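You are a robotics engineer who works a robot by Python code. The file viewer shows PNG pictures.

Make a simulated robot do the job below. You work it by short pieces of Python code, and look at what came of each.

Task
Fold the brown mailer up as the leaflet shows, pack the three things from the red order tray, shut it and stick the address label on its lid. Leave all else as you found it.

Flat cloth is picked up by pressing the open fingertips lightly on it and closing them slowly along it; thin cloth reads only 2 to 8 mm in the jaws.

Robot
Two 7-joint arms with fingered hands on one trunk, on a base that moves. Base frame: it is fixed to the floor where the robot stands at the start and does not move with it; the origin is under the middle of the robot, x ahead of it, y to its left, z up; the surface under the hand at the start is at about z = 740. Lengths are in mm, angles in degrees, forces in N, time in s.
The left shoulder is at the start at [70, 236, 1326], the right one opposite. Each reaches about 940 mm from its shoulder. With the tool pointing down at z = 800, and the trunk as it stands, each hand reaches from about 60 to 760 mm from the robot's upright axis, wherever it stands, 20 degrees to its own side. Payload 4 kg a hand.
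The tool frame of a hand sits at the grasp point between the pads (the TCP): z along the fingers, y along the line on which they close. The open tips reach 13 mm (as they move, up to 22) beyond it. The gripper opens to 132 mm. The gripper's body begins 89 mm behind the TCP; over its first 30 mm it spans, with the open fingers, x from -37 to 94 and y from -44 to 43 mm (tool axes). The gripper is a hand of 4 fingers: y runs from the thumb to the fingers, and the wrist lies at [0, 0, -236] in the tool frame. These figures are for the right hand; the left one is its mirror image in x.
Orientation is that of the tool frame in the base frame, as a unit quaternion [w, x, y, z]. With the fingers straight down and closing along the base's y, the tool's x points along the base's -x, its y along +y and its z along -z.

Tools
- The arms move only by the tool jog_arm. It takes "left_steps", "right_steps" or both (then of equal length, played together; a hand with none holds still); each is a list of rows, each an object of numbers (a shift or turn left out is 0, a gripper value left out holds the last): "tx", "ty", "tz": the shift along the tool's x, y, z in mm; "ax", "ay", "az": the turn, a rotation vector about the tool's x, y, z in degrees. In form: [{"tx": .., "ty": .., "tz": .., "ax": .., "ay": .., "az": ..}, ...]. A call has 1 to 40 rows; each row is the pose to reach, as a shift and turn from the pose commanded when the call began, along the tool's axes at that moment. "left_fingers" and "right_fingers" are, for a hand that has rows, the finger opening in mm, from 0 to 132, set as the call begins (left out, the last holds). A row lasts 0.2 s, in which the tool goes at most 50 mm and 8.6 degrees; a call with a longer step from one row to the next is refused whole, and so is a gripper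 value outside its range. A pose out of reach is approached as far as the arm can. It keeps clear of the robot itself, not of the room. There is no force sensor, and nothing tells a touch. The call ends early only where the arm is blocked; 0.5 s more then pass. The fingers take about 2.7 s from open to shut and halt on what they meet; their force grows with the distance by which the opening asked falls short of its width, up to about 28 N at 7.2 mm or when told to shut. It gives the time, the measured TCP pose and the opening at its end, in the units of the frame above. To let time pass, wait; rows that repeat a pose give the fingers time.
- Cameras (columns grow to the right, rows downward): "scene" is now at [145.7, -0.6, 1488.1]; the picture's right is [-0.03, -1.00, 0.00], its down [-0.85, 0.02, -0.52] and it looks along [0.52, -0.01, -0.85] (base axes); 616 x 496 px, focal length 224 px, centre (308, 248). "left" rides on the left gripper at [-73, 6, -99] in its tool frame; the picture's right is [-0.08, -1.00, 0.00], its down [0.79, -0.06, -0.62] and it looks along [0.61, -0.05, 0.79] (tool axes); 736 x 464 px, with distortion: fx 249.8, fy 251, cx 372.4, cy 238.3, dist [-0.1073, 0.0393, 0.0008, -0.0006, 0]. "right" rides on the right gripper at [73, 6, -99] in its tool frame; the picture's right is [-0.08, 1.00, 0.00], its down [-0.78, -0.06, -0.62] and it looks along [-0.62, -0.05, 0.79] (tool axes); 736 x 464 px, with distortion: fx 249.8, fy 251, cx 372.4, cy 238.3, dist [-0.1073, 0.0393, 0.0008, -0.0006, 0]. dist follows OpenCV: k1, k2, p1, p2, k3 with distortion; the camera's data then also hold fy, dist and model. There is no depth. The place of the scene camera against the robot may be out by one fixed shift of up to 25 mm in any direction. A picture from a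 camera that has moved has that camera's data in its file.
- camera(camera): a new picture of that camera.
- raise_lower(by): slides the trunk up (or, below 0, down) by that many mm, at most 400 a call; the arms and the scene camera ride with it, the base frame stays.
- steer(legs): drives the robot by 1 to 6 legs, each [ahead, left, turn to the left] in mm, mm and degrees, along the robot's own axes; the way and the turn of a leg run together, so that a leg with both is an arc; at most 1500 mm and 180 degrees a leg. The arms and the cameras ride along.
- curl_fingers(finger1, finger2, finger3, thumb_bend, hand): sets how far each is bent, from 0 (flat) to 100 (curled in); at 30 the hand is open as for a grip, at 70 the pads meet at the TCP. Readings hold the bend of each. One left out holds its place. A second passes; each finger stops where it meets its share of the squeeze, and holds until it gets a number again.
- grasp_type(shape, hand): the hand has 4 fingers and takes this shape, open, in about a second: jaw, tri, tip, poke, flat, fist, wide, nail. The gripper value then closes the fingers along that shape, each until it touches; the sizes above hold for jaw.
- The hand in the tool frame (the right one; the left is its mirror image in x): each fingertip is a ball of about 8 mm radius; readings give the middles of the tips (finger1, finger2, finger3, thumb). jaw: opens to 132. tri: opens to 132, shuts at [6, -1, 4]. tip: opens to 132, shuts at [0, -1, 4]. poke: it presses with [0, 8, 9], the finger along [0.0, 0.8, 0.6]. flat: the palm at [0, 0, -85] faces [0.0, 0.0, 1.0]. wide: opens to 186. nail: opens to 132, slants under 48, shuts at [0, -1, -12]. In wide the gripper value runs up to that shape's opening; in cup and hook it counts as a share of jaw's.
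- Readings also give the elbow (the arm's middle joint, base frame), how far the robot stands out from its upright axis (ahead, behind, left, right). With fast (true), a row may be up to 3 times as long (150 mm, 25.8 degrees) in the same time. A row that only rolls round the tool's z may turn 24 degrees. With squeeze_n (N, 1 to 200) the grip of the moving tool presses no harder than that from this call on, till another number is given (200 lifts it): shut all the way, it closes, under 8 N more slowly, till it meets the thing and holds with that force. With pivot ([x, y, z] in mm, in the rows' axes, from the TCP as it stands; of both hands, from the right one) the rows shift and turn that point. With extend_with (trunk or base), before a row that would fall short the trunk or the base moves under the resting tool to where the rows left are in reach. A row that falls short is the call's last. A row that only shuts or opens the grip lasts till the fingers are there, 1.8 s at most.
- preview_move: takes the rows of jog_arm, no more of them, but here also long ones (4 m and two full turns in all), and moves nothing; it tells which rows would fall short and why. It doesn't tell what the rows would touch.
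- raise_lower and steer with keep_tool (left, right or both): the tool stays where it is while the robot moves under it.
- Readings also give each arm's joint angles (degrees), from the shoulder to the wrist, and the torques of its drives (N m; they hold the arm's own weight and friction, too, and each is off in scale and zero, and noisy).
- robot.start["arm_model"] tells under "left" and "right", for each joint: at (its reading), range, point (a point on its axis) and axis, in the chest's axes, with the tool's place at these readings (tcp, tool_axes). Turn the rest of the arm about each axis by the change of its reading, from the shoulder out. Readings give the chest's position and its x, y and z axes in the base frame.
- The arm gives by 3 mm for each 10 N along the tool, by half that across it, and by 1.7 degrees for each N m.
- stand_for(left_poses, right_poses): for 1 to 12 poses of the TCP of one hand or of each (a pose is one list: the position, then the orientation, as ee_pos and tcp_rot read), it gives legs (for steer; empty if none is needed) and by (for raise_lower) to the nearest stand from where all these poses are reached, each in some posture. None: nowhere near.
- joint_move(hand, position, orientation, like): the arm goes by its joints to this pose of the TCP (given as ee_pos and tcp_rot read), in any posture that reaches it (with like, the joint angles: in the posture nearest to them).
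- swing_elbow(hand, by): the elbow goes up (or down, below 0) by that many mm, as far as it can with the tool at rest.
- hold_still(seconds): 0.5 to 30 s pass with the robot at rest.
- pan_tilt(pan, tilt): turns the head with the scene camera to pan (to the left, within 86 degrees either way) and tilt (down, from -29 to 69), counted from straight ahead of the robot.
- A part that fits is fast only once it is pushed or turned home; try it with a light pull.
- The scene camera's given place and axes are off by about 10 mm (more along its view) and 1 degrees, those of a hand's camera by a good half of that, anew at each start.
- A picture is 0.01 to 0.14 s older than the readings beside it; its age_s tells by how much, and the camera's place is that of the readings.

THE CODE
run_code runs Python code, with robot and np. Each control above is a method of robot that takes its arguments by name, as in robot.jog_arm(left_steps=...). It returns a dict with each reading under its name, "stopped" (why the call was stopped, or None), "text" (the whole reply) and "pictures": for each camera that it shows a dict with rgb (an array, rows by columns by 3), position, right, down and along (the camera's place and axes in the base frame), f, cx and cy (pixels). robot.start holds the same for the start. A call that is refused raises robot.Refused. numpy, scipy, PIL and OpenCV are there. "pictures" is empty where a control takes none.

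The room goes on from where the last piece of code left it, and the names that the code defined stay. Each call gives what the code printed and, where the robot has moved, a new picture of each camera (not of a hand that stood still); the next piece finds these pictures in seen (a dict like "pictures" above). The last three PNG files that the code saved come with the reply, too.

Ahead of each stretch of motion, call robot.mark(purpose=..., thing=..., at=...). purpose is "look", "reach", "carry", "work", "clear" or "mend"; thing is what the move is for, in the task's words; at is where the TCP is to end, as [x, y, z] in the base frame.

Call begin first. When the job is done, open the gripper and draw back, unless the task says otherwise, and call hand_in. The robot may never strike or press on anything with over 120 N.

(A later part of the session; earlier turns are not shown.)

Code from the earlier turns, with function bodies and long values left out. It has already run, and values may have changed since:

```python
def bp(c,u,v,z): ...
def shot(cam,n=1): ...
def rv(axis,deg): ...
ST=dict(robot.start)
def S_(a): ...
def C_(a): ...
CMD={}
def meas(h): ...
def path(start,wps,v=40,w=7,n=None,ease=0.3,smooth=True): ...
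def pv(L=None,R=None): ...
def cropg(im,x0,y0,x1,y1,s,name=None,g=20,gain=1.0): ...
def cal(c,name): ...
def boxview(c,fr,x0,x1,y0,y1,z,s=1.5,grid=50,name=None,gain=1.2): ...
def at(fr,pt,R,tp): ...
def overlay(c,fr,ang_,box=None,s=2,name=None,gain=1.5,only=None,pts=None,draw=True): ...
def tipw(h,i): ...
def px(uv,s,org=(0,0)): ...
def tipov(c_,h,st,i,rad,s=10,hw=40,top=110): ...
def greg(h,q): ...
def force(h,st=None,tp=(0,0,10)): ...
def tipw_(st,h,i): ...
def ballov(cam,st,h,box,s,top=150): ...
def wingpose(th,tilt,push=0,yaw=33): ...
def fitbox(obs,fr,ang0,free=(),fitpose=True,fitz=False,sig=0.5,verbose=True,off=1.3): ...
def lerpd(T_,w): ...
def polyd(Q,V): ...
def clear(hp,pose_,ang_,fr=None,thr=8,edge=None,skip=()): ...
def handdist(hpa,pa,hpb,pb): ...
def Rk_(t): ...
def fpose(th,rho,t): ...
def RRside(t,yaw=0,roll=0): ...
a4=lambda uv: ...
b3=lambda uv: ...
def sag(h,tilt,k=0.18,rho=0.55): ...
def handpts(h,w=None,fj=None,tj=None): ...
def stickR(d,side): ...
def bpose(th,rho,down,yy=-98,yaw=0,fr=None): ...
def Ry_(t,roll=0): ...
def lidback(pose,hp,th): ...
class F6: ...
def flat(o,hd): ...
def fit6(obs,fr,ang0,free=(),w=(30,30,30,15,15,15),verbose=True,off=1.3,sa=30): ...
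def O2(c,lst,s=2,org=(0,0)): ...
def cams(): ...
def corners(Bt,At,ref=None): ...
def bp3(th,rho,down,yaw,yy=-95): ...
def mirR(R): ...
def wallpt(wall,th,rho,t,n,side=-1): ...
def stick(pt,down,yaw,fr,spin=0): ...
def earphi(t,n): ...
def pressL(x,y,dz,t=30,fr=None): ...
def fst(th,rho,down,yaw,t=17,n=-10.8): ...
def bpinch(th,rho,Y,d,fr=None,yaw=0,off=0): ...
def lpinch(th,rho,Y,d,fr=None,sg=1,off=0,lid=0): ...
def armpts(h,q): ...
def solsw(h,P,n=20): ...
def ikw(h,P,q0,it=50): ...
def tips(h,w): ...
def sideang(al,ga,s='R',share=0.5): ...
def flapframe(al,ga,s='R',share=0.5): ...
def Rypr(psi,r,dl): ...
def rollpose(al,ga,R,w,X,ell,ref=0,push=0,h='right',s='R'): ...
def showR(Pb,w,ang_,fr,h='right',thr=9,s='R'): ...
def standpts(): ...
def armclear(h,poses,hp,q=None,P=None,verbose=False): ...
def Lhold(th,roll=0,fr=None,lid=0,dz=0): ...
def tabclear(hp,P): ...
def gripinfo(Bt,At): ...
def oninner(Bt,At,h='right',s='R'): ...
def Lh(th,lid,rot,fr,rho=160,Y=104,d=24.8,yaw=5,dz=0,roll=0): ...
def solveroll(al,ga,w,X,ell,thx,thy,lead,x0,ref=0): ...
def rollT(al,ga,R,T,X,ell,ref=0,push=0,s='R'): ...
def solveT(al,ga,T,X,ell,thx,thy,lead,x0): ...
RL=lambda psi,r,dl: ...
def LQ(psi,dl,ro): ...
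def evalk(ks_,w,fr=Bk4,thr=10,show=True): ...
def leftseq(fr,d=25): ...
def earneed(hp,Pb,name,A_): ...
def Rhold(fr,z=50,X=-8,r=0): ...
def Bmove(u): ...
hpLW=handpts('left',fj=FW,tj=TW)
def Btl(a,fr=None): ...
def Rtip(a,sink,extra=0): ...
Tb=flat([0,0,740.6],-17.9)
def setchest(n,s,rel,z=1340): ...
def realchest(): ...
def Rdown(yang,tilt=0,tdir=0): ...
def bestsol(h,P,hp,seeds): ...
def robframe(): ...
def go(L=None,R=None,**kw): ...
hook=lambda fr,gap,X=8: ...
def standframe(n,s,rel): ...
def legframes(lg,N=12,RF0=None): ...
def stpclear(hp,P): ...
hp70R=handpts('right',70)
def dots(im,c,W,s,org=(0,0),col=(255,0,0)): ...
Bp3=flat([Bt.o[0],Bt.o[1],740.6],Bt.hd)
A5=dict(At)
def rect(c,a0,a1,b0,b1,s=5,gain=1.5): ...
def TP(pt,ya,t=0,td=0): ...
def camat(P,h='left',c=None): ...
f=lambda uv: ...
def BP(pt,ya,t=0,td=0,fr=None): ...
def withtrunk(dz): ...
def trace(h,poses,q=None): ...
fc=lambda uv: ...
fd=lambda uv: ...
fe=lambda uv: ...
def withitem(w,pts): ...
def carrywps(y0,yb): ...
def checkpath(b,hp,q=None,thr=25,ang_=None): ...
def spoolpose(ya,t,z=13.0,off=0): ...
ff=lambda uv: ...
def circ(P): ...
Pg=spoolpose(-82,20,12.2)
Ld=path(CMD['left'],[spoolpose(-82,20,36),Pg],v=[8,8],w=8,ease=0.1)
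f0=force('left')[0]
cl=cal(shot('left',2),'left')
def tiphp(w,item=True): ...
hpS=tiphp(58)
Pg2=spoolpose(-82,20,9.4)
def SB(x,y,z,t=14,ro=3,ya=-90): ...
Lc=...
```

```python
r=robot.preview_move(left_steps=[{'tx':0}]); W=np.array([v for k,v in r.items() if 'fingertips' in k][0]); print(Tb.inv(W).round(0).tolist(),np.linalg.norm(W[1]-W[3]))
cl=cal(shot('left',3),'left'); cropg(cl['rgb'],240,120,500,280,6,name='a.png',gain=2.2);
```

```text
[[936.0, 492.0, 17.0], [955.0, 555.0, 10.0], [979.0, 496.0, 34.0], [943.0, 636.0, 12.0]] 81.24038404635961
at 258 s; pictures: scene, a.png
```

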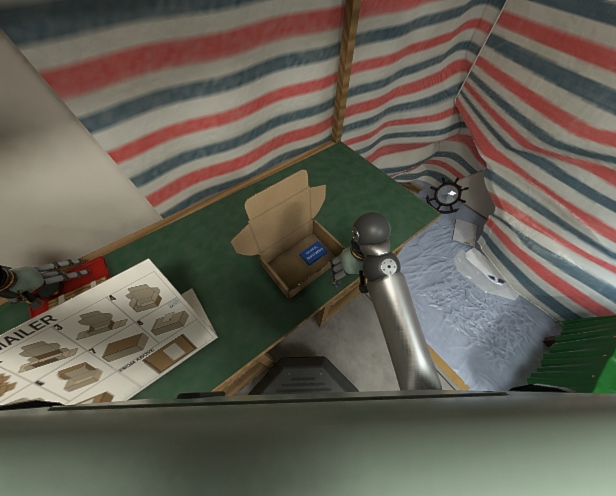

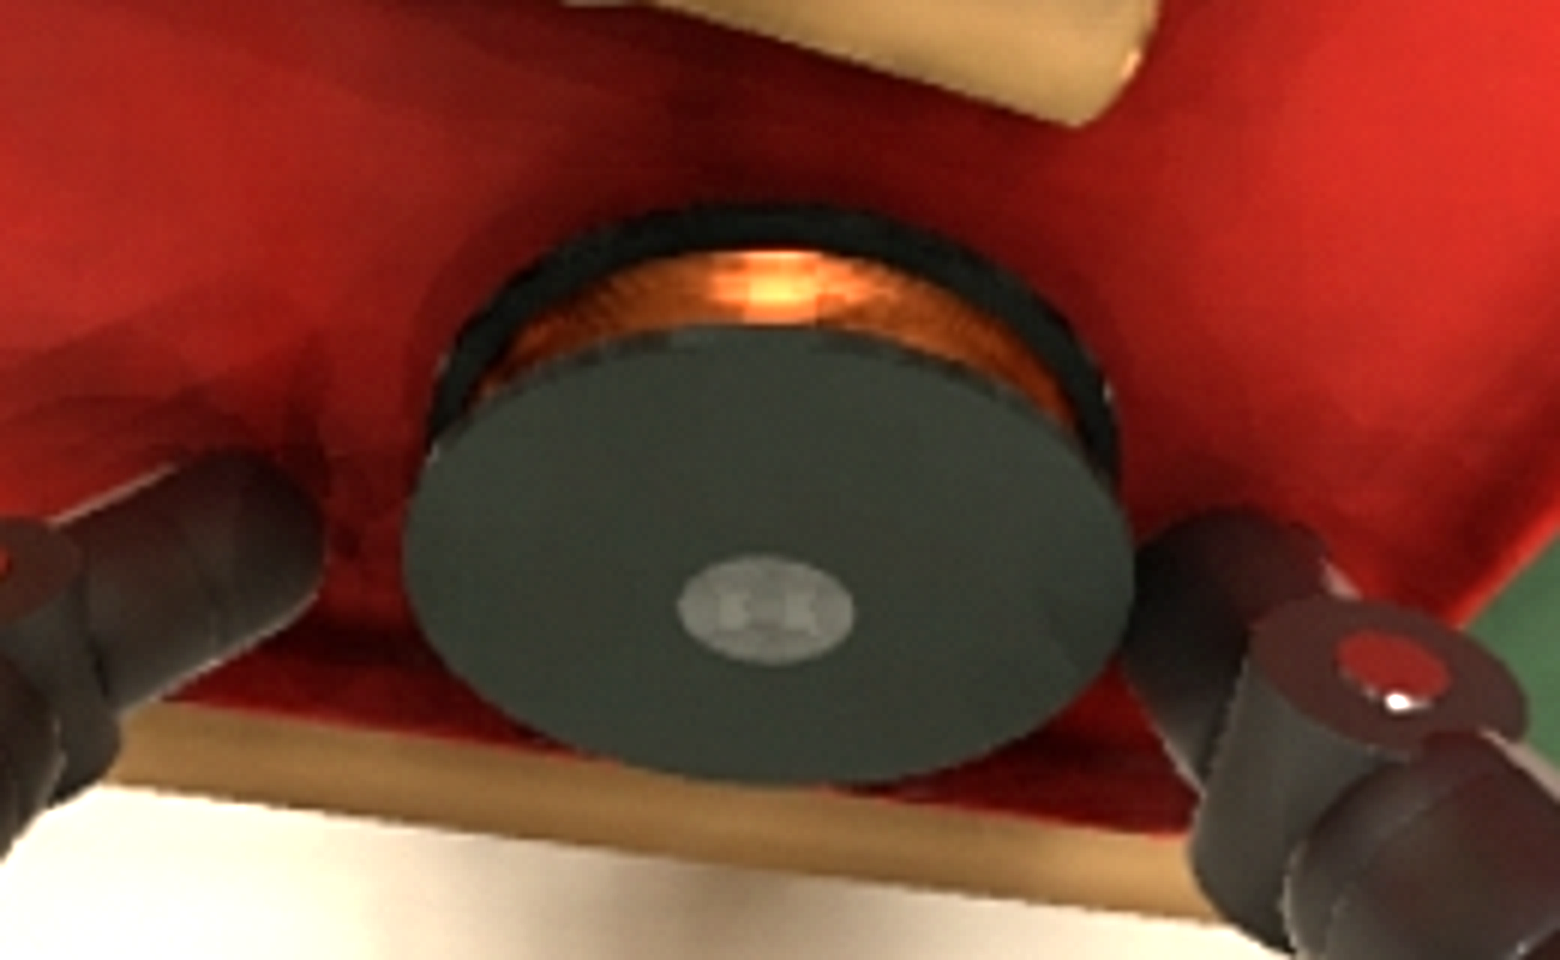

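```python
Pg2=spoolpose(-82,20,12.6)
r=go([Pg2]*4,lf=0,squeeze_n=16); print(ST['left_fingertips'],Tb.inv(np.array([tipw('left',i) for i in (1,3)])).round(1).tolist(),Tb.R.T@(force('left')[0]-f0))
cl=cal(shot('left',2),'left'); cropg(cl['rgb'],240,120,500,280,6,name='a.png',gain=2.2);
```

```text
left pos [1086.   274.3  758. ] err [ 2.8 -1.6  0.8] rot err [ 0.  -0.  -0.1] w 51.5 q [  65.   72. -116.   47.  -27.   14.   37.]
[[-23.3, 90.0, -2.6], [0.6, 33.7, 4.5], [23.3, 92.5, -4.1], [-0.3, -34.7, 2.9]] [[955.8, 561.7, 13.4], [945.1, 629.3, 14.6]] [ 0.5  0.1 -1. ]
at 259 s; pictures: scene, left, a.png
```

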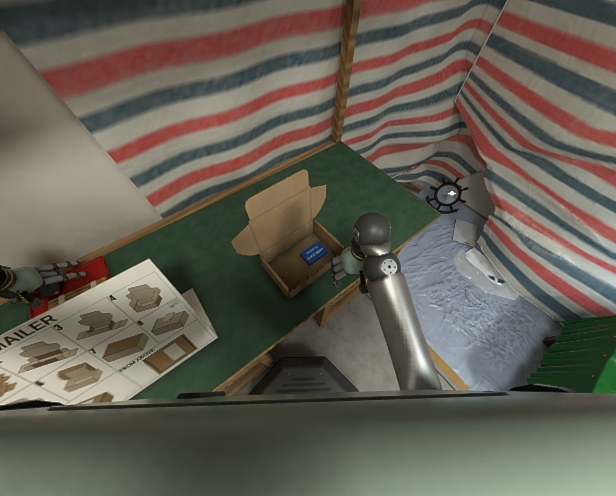

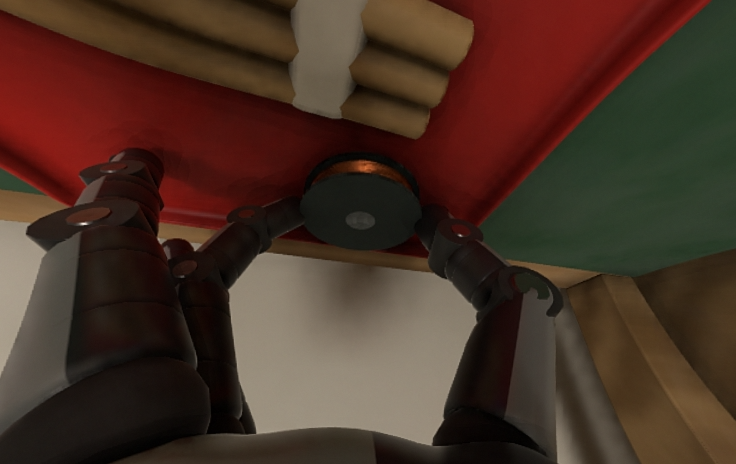

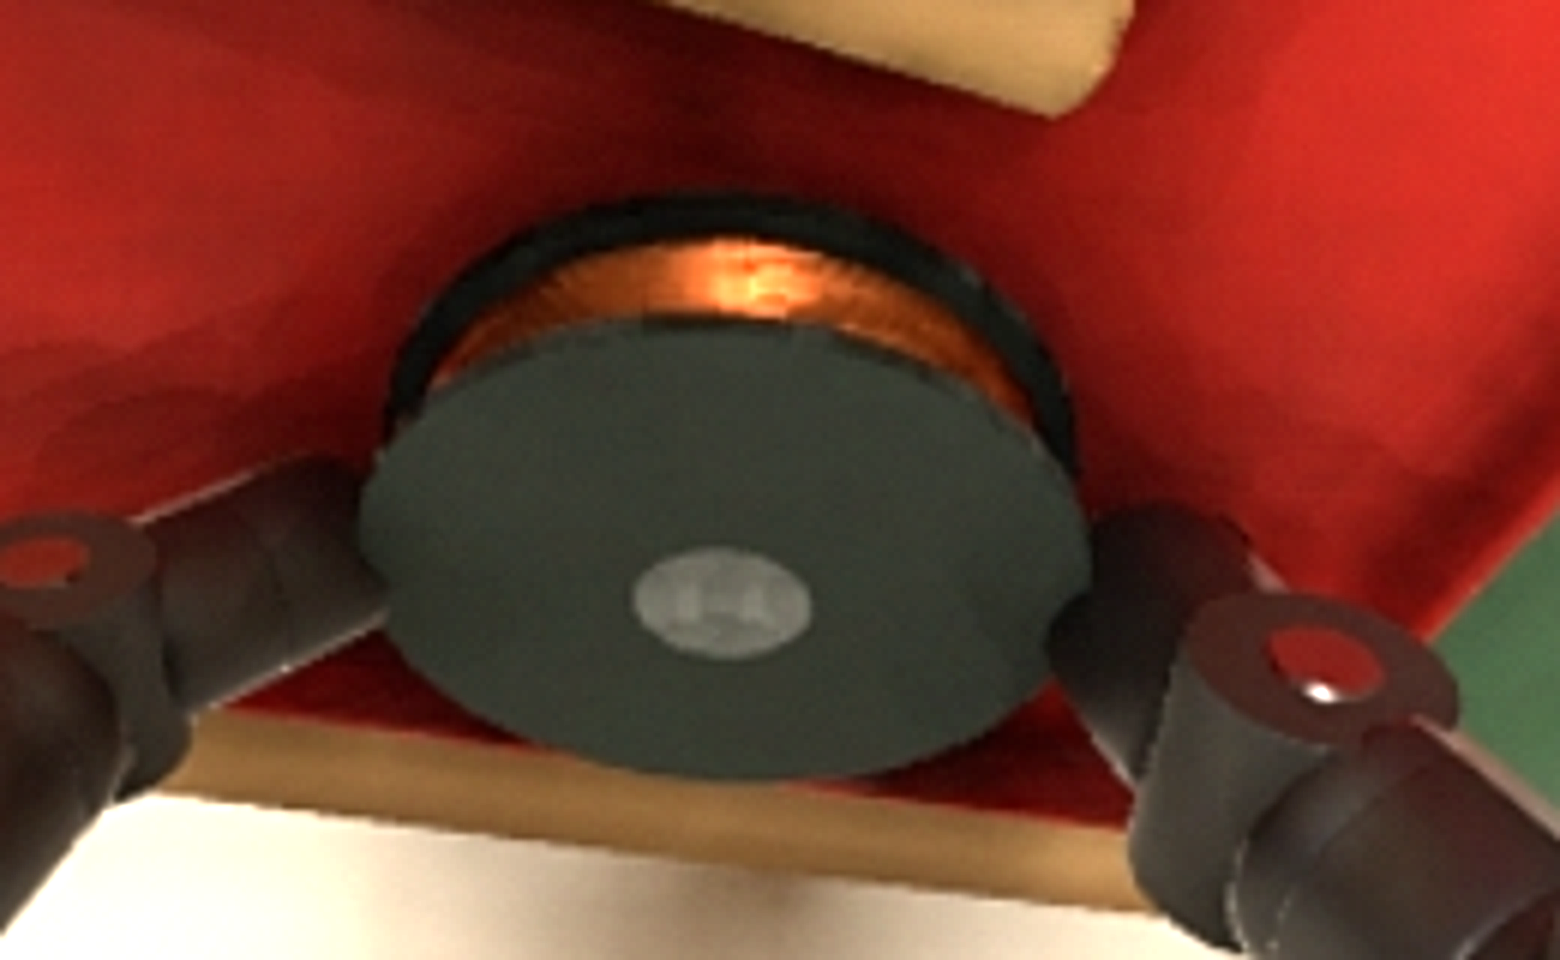

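```python
robot.mark(purpose='carry',thing='wire spool',at=[float(x) for x in Bp3.p([8,38,16])])
Lc=path(Pg2,[spoolpose(-82,20,45),TP([890,510,115],-84,18,0),TP([812,300,195],-86,17,-20),TP([735,145,262],-86,25,-55),TP([590,102,240],-88,26,-70),BP([-10,115,175],-90,18,-65),SB(2,40,105,9)],v=[12,34,44,44,44,44,34],w=8.2)
checkpath(Lc,hpS,thr=20)
r=go(Lc[:4]); print(ST['left_fingertips'],Tb.inv(meas('left')[0]))
cl=cal(shot('left',2),'left'); cropg(cl['rgb'],240,120,500,280,5,name='a.png',gain=2.2);
```

```text
31 min margin 3 max err 0 end [89, 10, -113, 97, -70, -12, 125] leaflet 33 (33, 'th.2', 20)
left pos [1084.8  275.1  788.9] err [ 1.6 -0.8  0.1] rot err [ 0.  -0.  -0.1] w 51.5 q [  71.   76. -116.   52.  -32.   11.   34.]
[[-23.8, 77.7, 3.8], [0.6, 33.7, 4.5], [23.3, 79.8, 2.9], [-0.3, -34.7, 2.9]] [947.7 595.2  48.3]
at 260 s; pictures: scene, left, a.png
```

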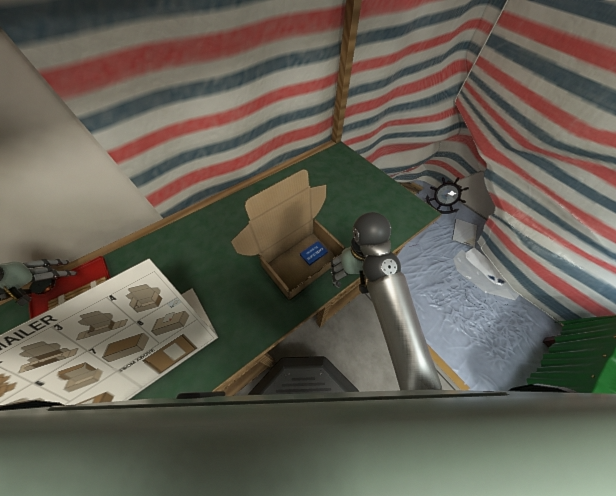

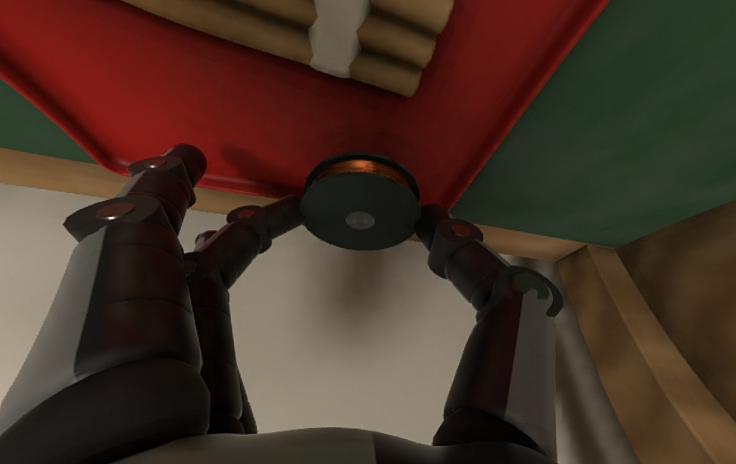

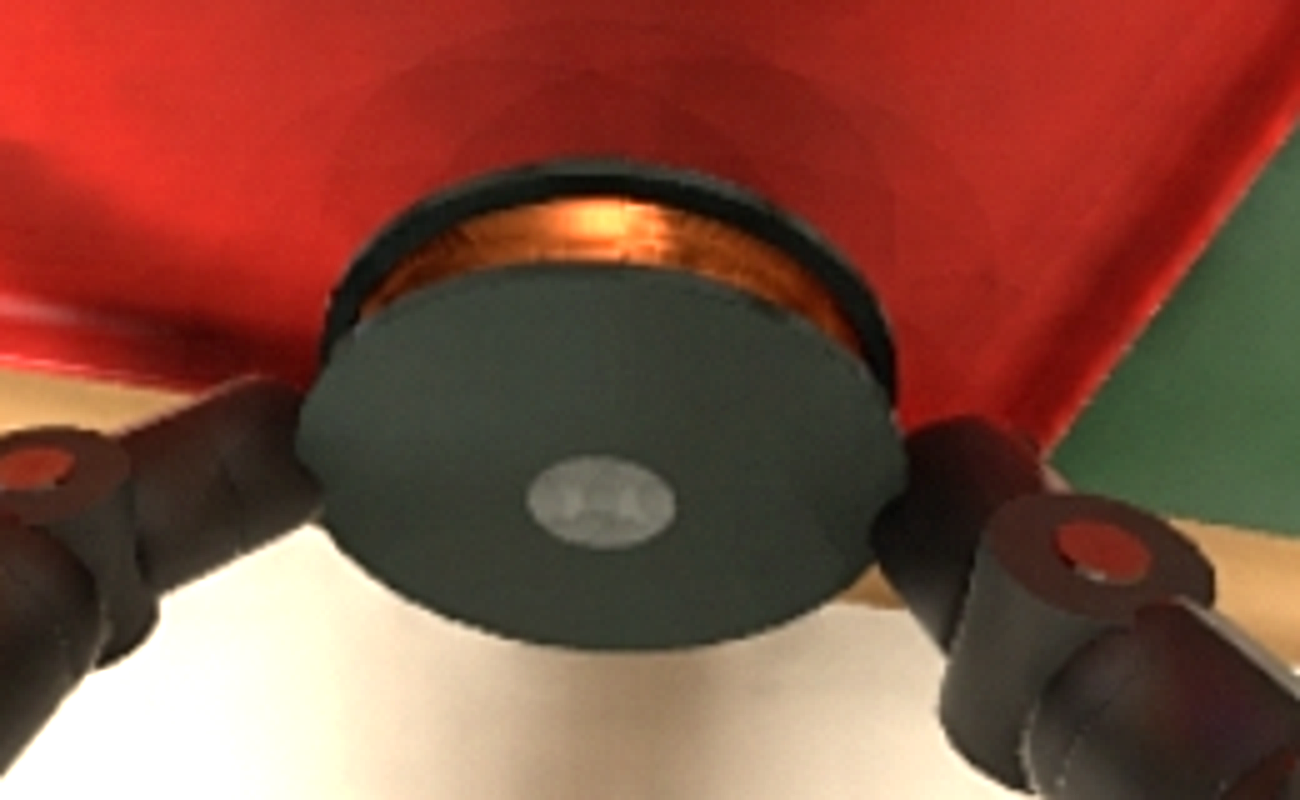

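```python
def tipsnow(h):
    r=robot.preview_move(**{h+'_steps':[{'tx':0}]}); W=np.array([v for k,v in r.items() if 'fingertips' in k][0]); return (W-CMD[h][0])@CMD[h][1]
print(tipsnow('left').round(0).tolist())
cl=cal(shot('left',2),'left'); cropg(cl['rgb'],100,120,500,330,3,name='a.png',gain=2.2);
```

```text
[[-21.0, 78.0, 3.0], [2.0, 35.0, 4.0], [25.0, 80.0, 2.0], [2.0, -34.0, 3.0]]
at 260 s; pictures: scene, a.png
```

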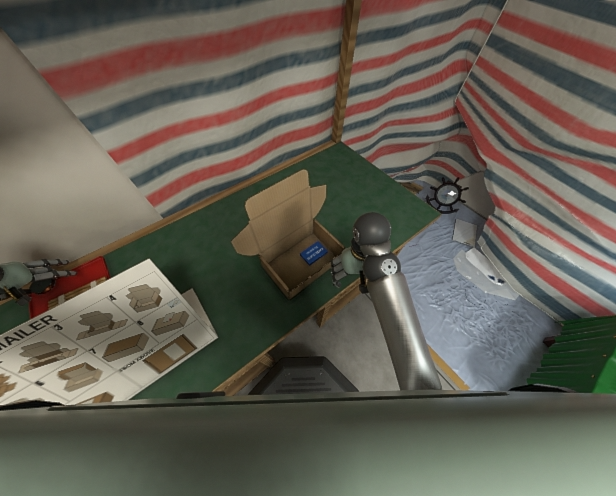

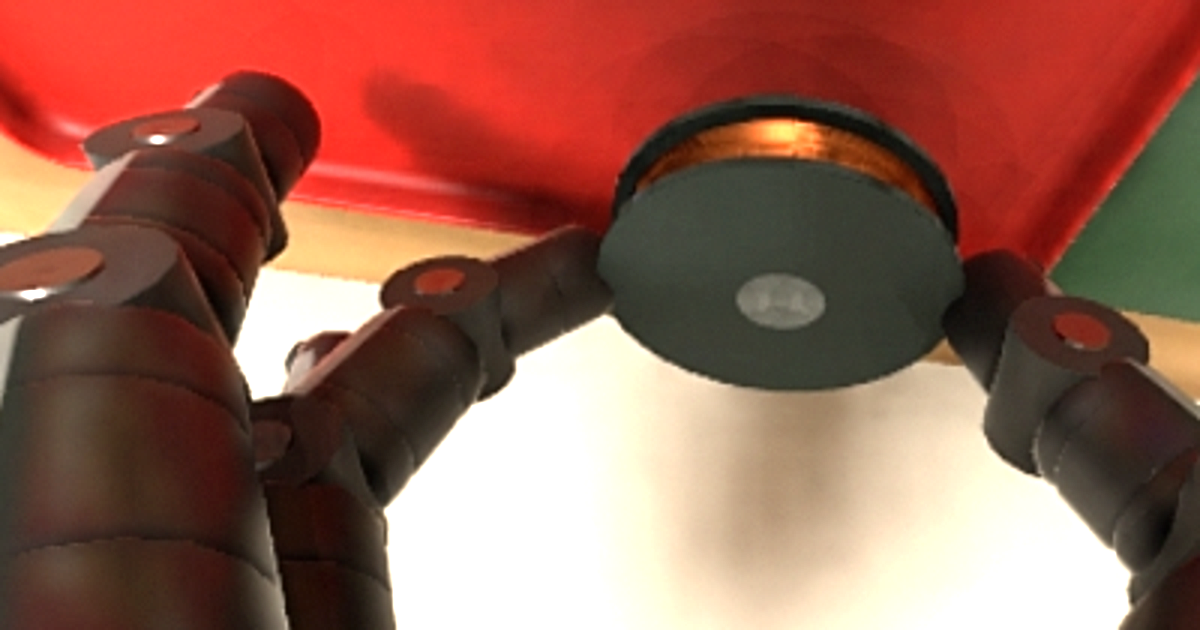

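```python
Lc=path(CMD['left'],[TP([890,510,115],-84,18,0),TP([812,300,195],-86,17,-20),TP([735,143,262],-86,25,-55),TP([590,98,240],-88,26,-70),BP([-10,110,175],-90,18,-70),SB(0,34,100,5,7)],v=[34,44,44,44,44,34],w=8.2)
checkpath(Lc,hpS,thr=20)
r=go(Lc); print(ST['left_fingertips'])
cl=cal(shot('left',2),'left'); overlay(cl,Bp3,A5,name='a.png',gain=1.8); cs=cal(shot('scene',2),'scene'); boxview(cs,Bp3,-110,110,-140,140,16,s=3,grid=25,name='b.png',gain=1.6);
```

```text
28 min margin 4 max err 0 end [85, 15, -108, 98, -67, -15, 120] leaflet 36 (36, 'th.2', 17)
left pos [ 488.1 -235.8  847.6] err [1.  0.  2.6] rot err [-0.2 -0.1  0.1] w 51.4 q [  85.   16. -107.   99.  -69.  -15.  120.]
[[-23.8, 77.7, 3.8], [0.6, 33.7, 4.5], [22.9, 79.3, 3.9], [-0.3, -34.7, 2.9]]
at 267 s; pictures: scene, left, a.png, b.png
```

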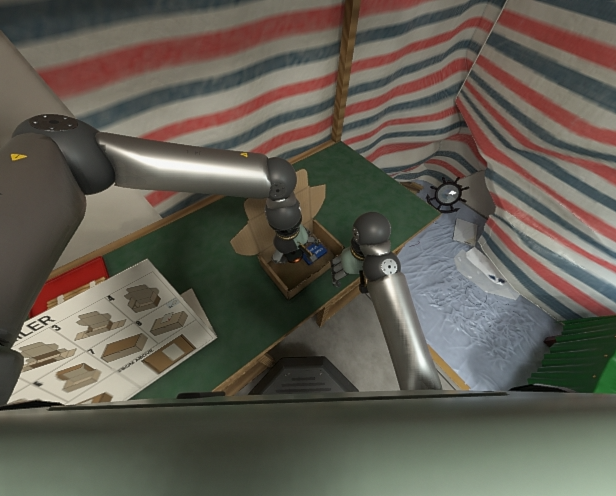

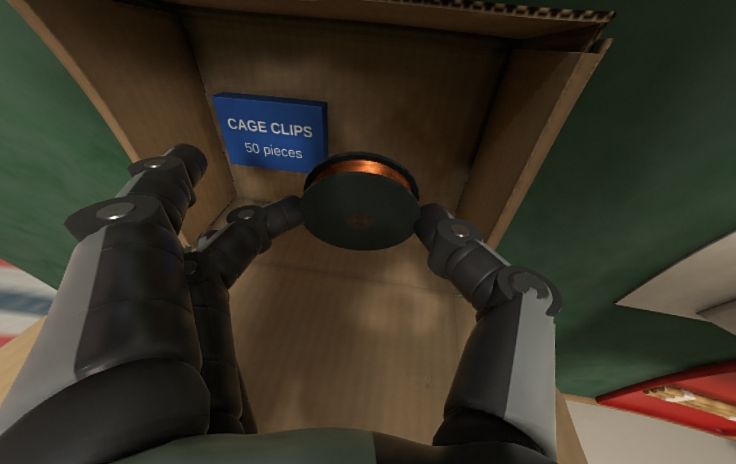

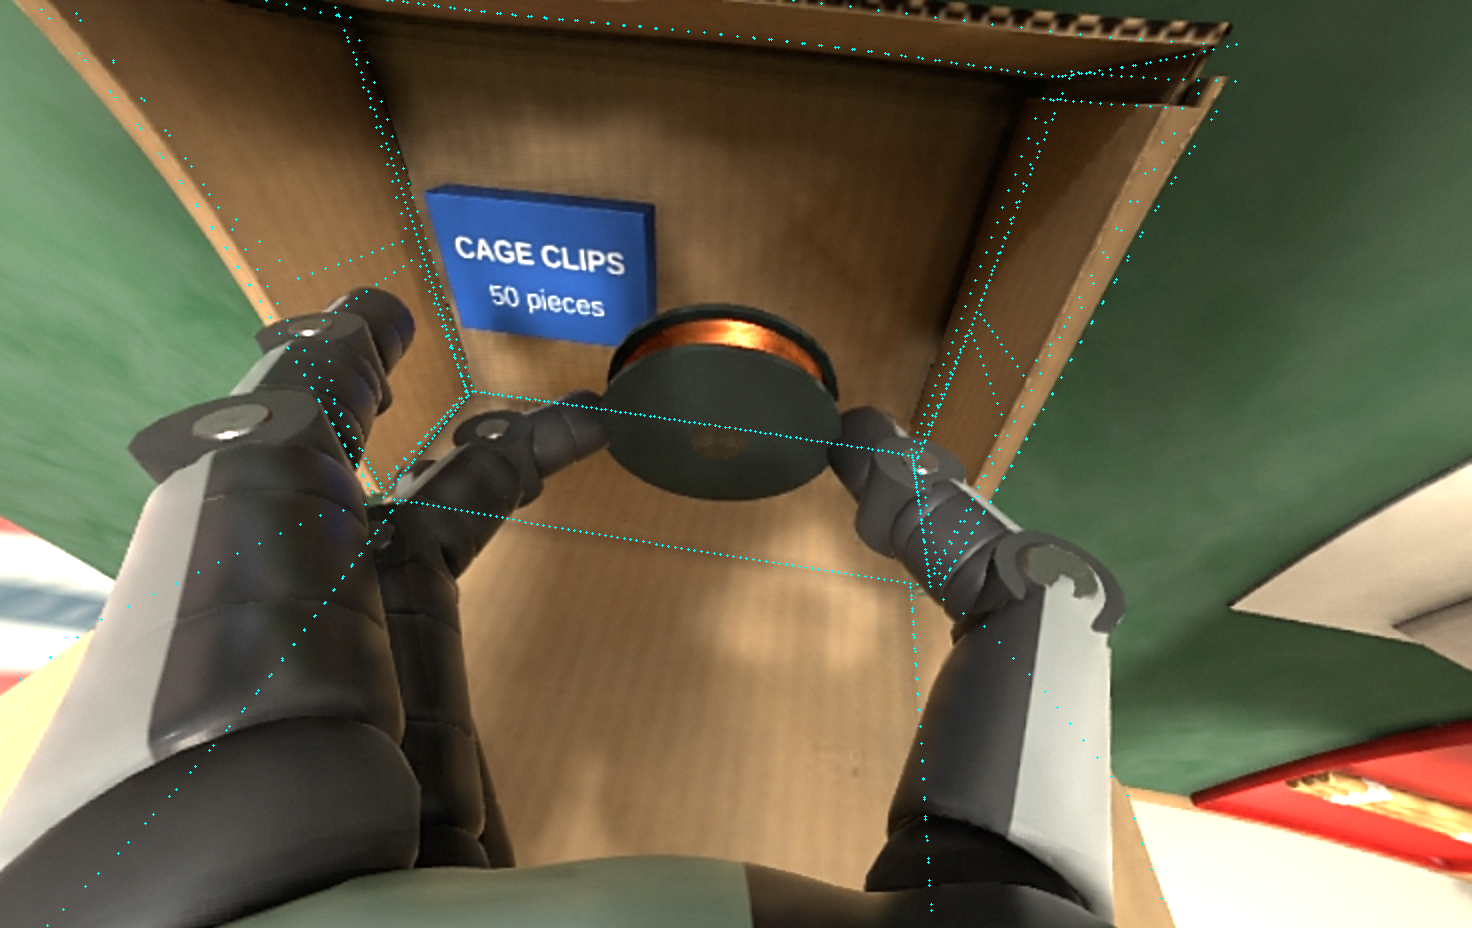

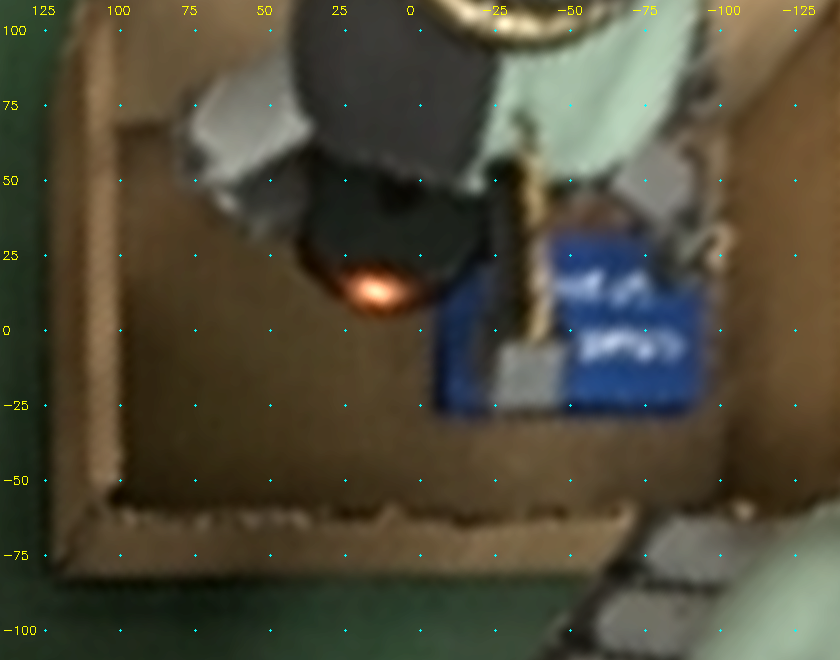

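```python
Pp=SB(4,31,17.0,7,9)
Ld=path(CMD['left'],[SB(3,31,40,7,9),Pp],v=[26,9],w=8); checkpath(Ld,hpS,thr=8)
f0=force('left')[0]; r=go(Ld); print(Bp3.R.T@(force('left')[0]-f0),Bp3.inv(np.array([tipw('left',i) for i in range(4)])).round(1).tolist(),ST['left_fingertips'])
cl=cal(shot('left',2),'left'); overlay(cl,Bp3,A5,name='a.png',gain=2.0);
```

```text
6 min margin 17 max err 0 end [69, 16, -100, 89, -66, -29, 106] leaflet 235 (94, 'upper', 5)
   [ 3. 31. 43.] spineL:th.2 6-, innerL:th.2 6-
   [ 3. 31. 31.] innerL:th.2 6-
   [ 3. 31. 24.] innerL:th.2 6-, 
   [ 3. 31. 21.] innerL:th.2 6-, 
left pos [ 491.  -240.2  765. ] err [ 1.  -0.6  3. ] rot err [-0.1 -0.3 -0.2] w 51.4 q [  78.   14. -113.   92.  -59.  -23.  114.]
[0.1 0.2 2.3] [[-18.8, -47.3, 29.9], [5.6, -3.6, 25.4], [27.5, -48.1, 35.9], [4.8, 64.2, 16.1]] [[-23.8, 77.7, 3.8], [0.6, 33.7, 4.5], [22.9, 79.3, 3.9], [-0.3, -34.7, 2.9]]
at 268 s; pictures: scene, left, a.png
```

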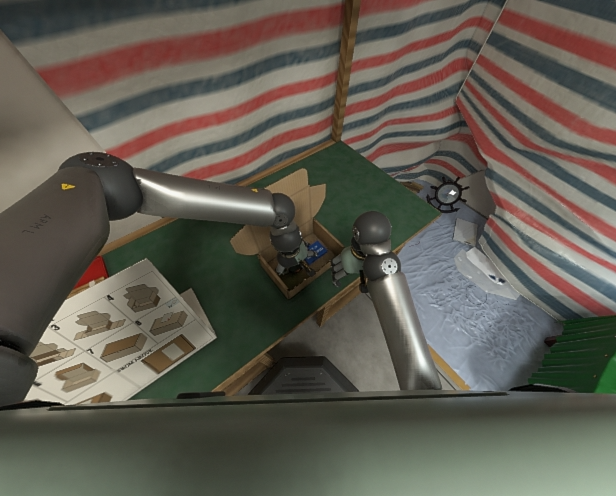

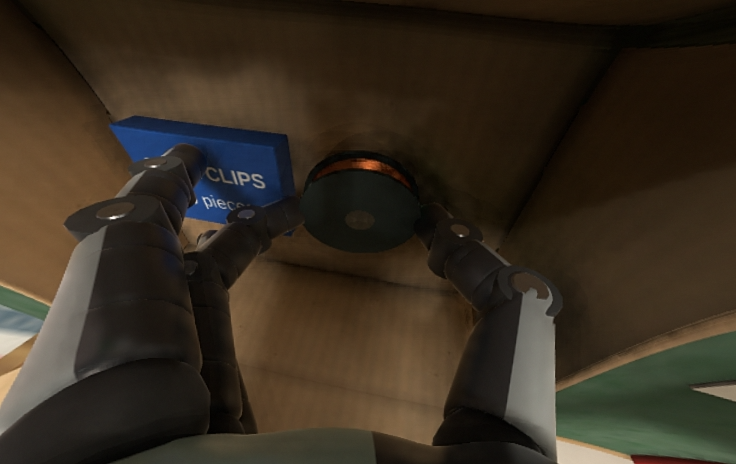

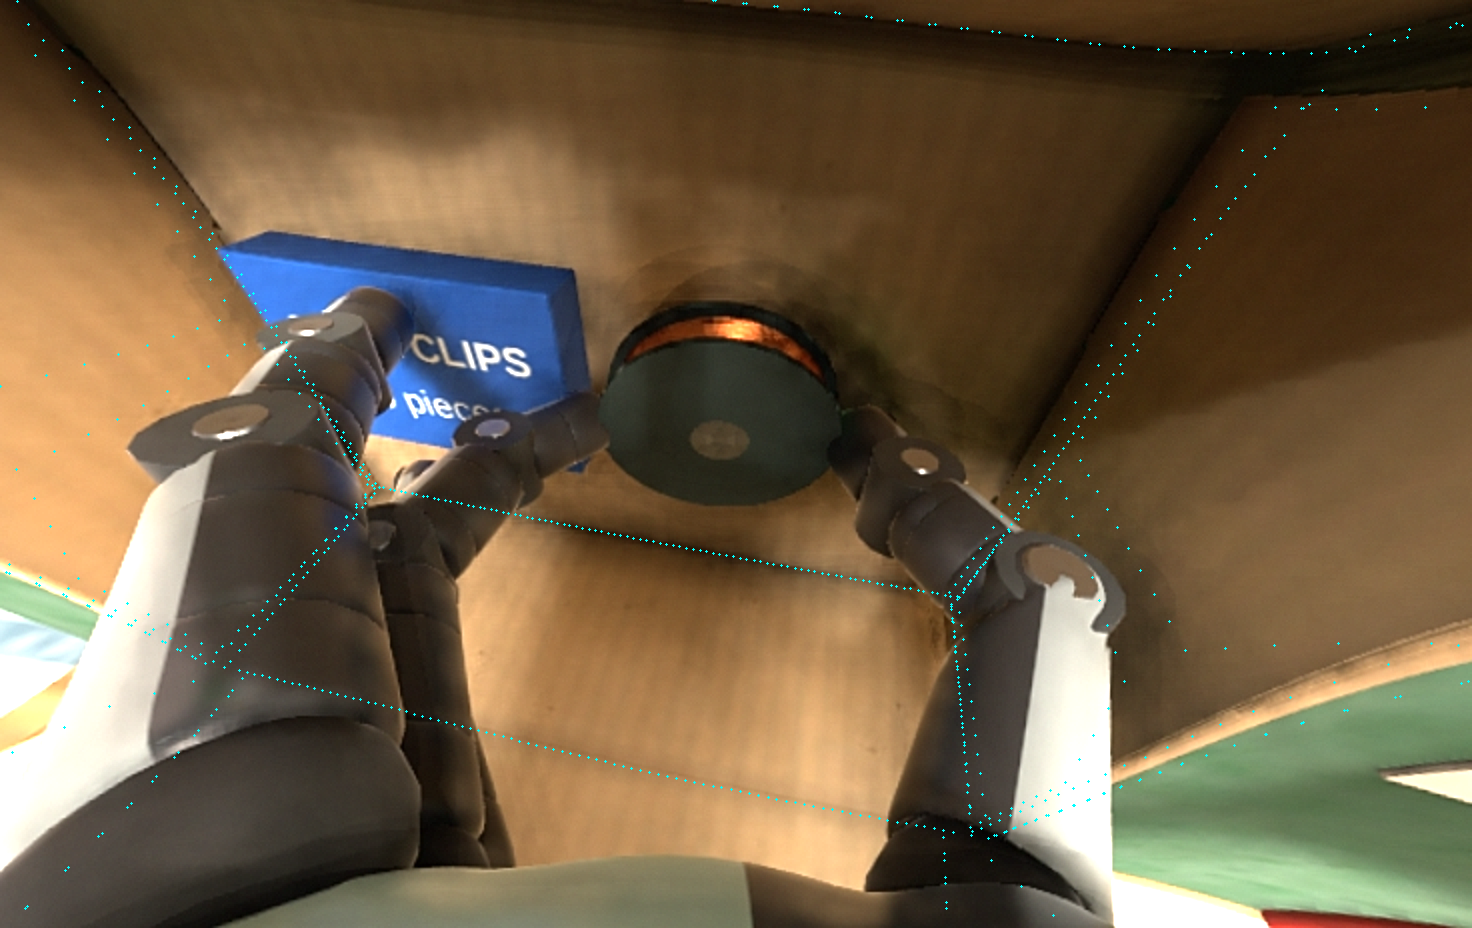

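```python
cl=cal(shot('left',6),'left')
cropg(cl['rgb'],470,20,700,280,5,name='a.png',gain=3.2)
for nm,uvs in (('left foot',[(1245,97),(1160,232),(1080,355),(1015,470)]),('right foot',[(30,5),(120,108),(215,230)])):
    print(nm,[Bp3.inv(bp(cl,u/2,v/2,740.6+2.6)).round(1).tolist() for u,v in uvs])
boxview(cl,Bp3,-90,90,60,135,2.6,s=7,grid=10,name='b.png',gain=3.2); boxview(cl,Bp3,-90,90,-135,-60,2.6,s=7,grid=10,name='c.png',gain=3.0);
```

```text
left foot [[-71.9, 108.1, 2.6], [-52.1, 108.8, 2.6], [-24.7, 107.7, 2.6], [11.7, 108.8, 2.6]]
right foot [[-60.3, -112.4, 2.6], [-47.6, -112.6, 2.6], [-24.2, -112.6, 2.6]]
at 268 s; pictures: a.png, b.png, c.png
```

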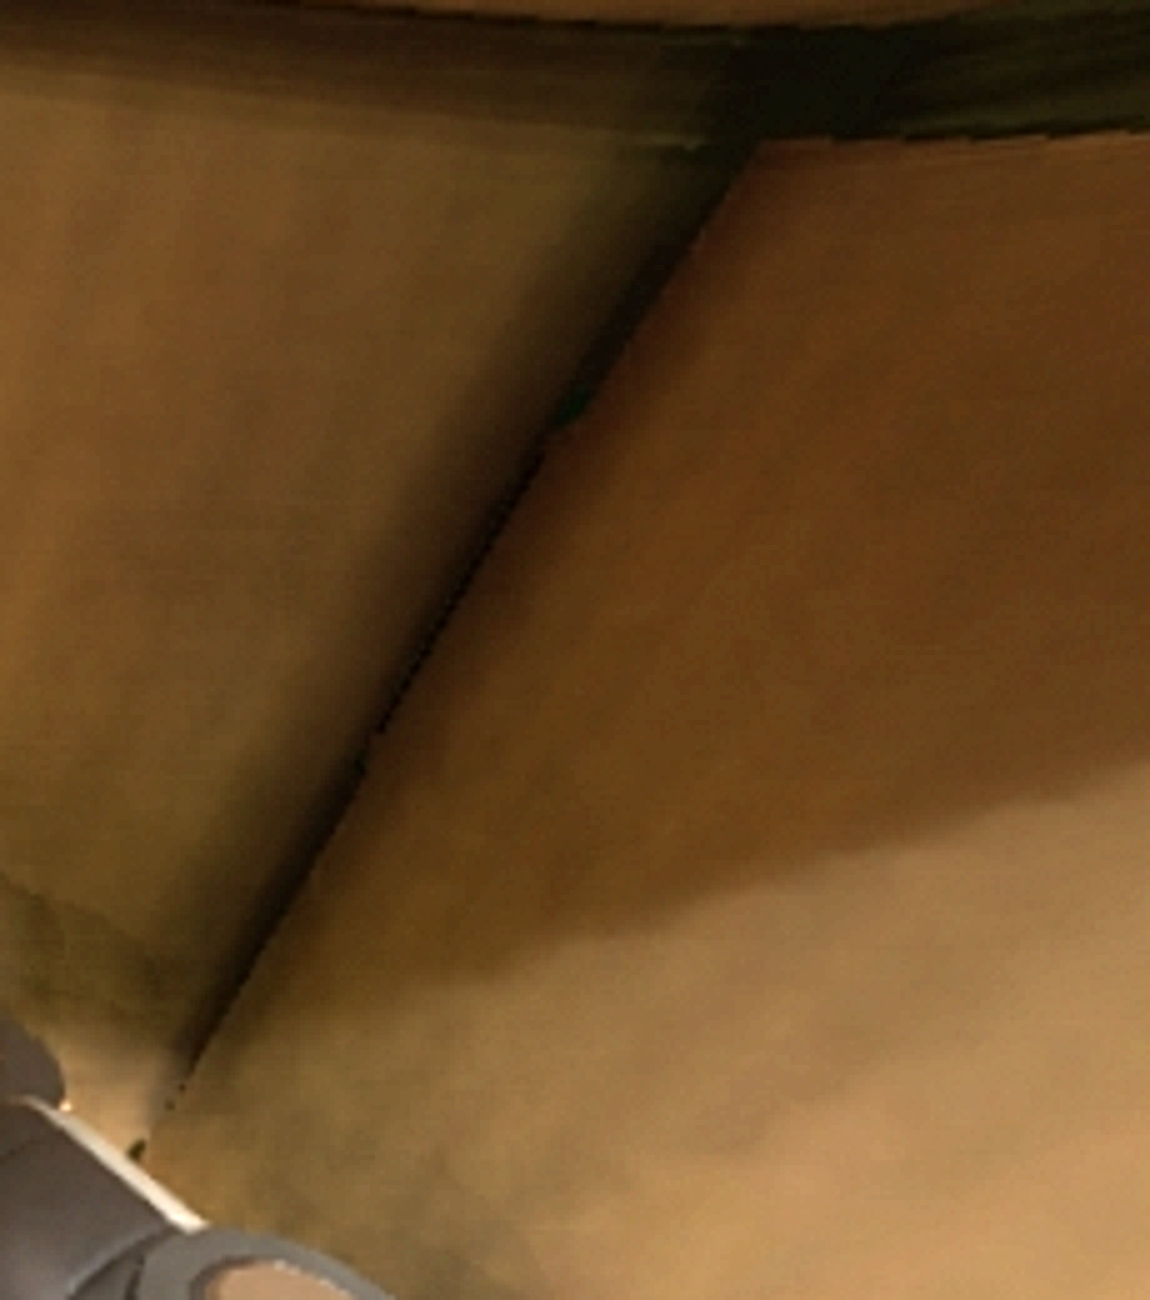

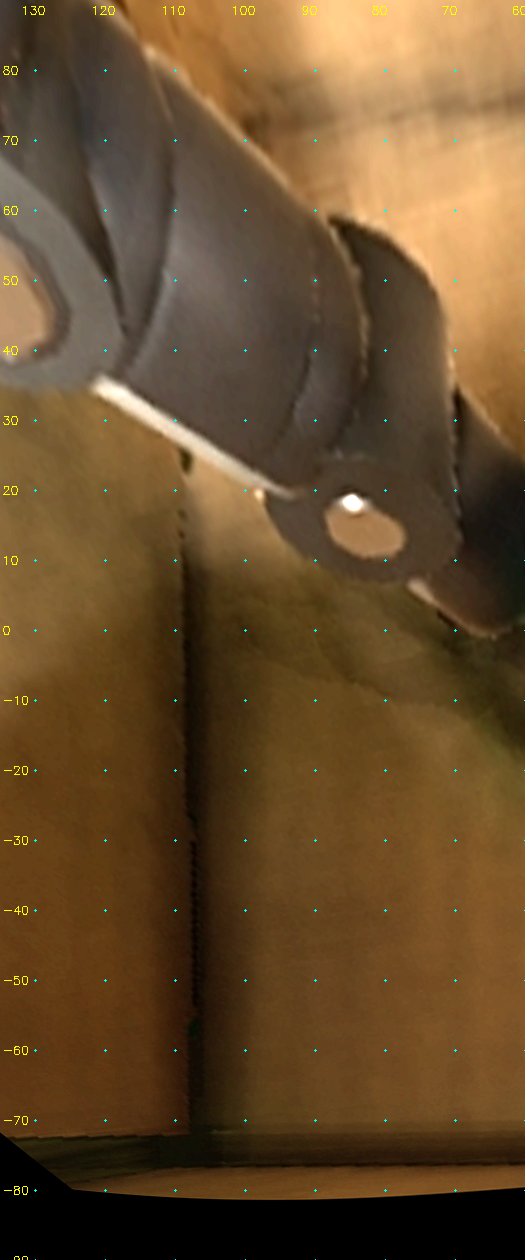

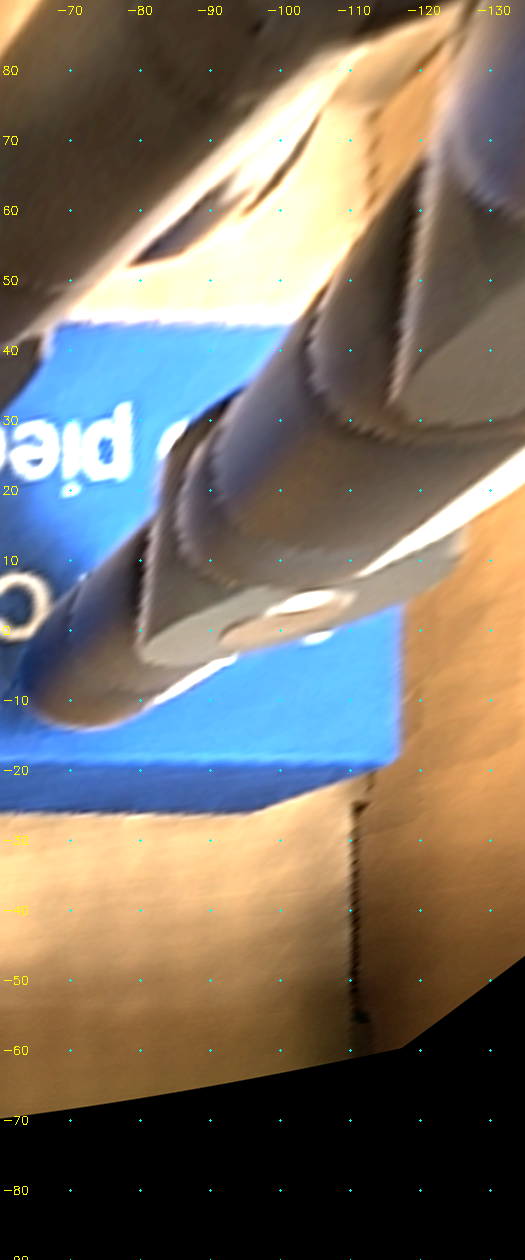

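```python
r=go([SB(4,30.5,13.8,7,9)])
robot.mark(purpose='clear',thing='wire spool',at=[float(x) for x in CMD['left'][0]])
r=go([CMD['left']],lf=63); print(ST['left_fingertips'])
cl=cal(shot('left',2),'left'); overlay(cl,Bp3,A5,name='a.png',gain=2.0)
Ppre=TP([872,515,72],-5)
Lb=path(CMD['left'],[SB(3,30,45,6,8),SB(0,34,110,5,7),BP([-10,110,175],-88,18,-70),TP([590,98,240],-80,26,-70),TP([735,140,258],-62,25,-55),TP([812,300,190],-35,14,-20),Ppre],v=[20,36,44,44,44,44,38],w=8.2)
checkpath(Lb,tiphp(63,False),thr=12); print(pv(Lb))
```

```text
left pos [ 490.9 -240.4  764.7] err [ 1.  -0.3  5.9] rot err [ 0.1 -0.4 -0.2] w 51.4 q [  78.   13. -113.   91.  -59.  -23.  114.]
left pos [ 489.8 -243.9  763.1] err [-0.1 -3.8  4.3] rot err [-0.  -0.3 -0.2] w 77.4 q [  78.   13. -113.   91.  -59.  -23.  114.]
[[-23.8, 77.7, 3.8], [0.1, 39.6, 5.3], [22.9, 79.3, 3.9], [-0.4, -39.9, 2.9]]
28 min margin 3 max err 0 end [65, 72, -89, 51, -68, 8, 101] leaflet 36 (36, 'th.2', 12)
   [ 3. 30. 28.] spineL:th.2 10+, innerL:th.2 6-, 
   [ 3. 30. 42.] spineL:th.2 7-, innerL:th.2 7-
every row is in reach
at 272 s; pictures: scene, left, a.png
```

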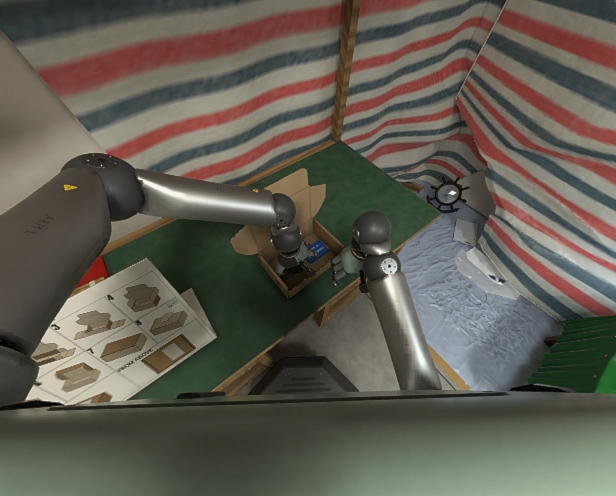

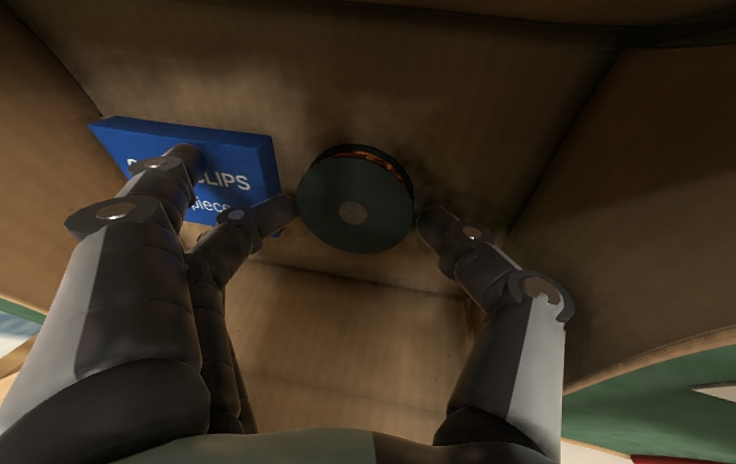

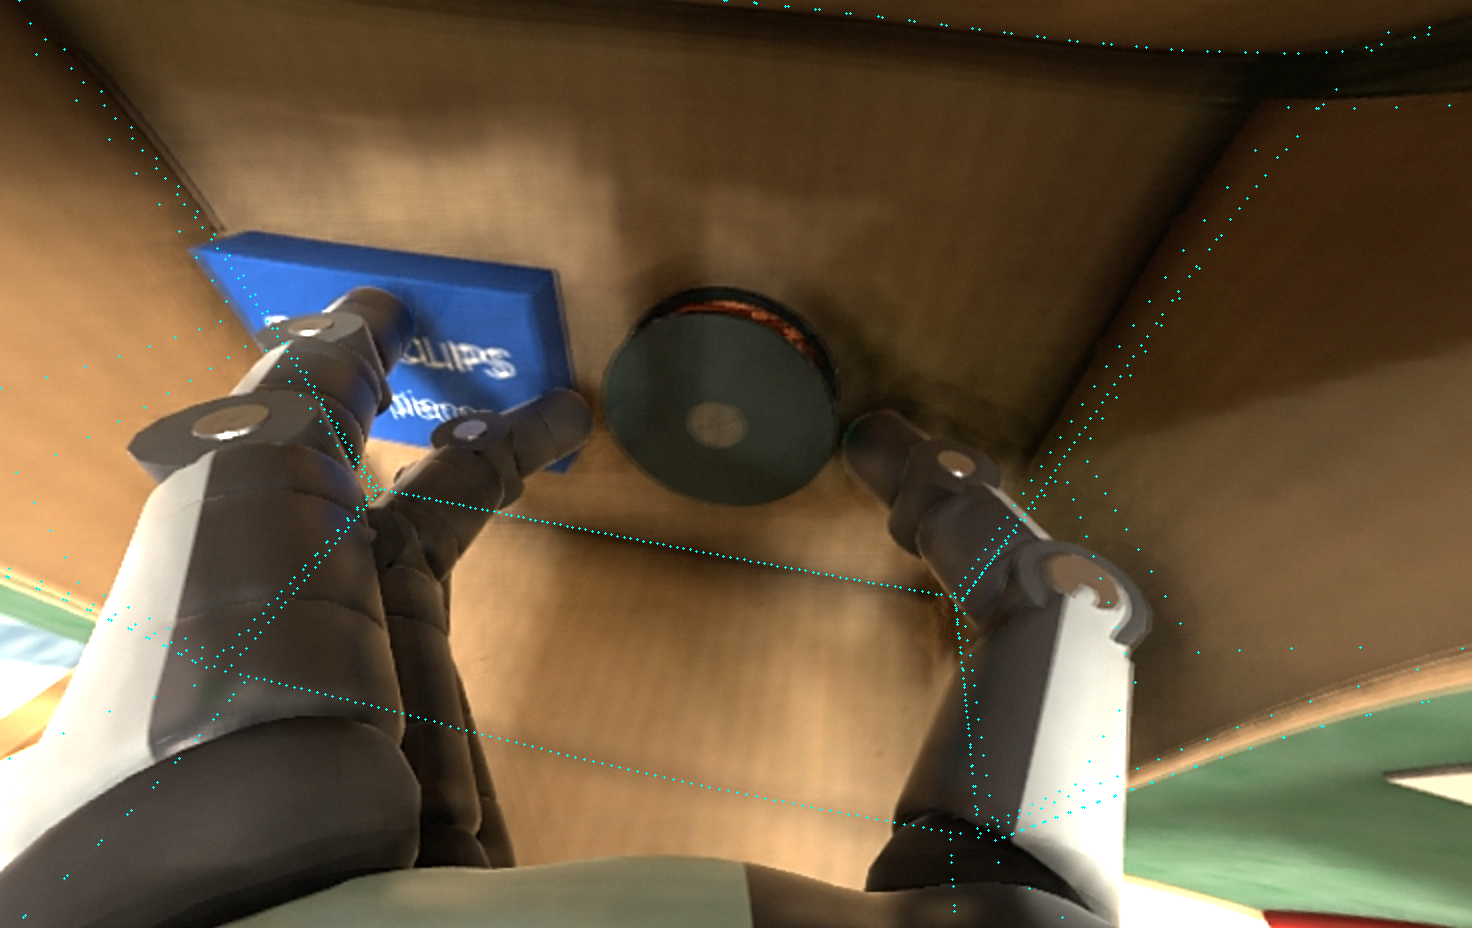

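```python
robot.mark(purpose='reach',thing='bundle of dowels in the red order tray',at=[float(x) for x in Tb.p([877,527,18])])
k=next(i for i,P_ in enumerate(Lb) if Bp3.inv(P_[0])[2]>100)+1; print(k)
r=go(Lb[:k]); print(ST['left_fingertips'])
cl=cal(shot('left',3),'left'); overlay(cl,Bp3,A5,name='a.png',gain=1.9); boxview(cl,Bp3,-90,90,-130,130,16,s=4,grid=10,name='b.png',gain=2.2);
```

```text
5
left pos [ 487.3 -237.6  861.3] err [ 0.2 -2.5  3.4] rot err [-0.2 -0.2 -0.1] w 62.7 q [  86.   16. -106.  100.  -70.  -16.  121.]
[[-23.1, 101.5, -11.3], [0.2, 38.9, 5.3], [22.6, 98.5, -9.8], [0.0, -41.2, 3.1]]
at 274 s; pictures: scene, left, a.png, b.png
```

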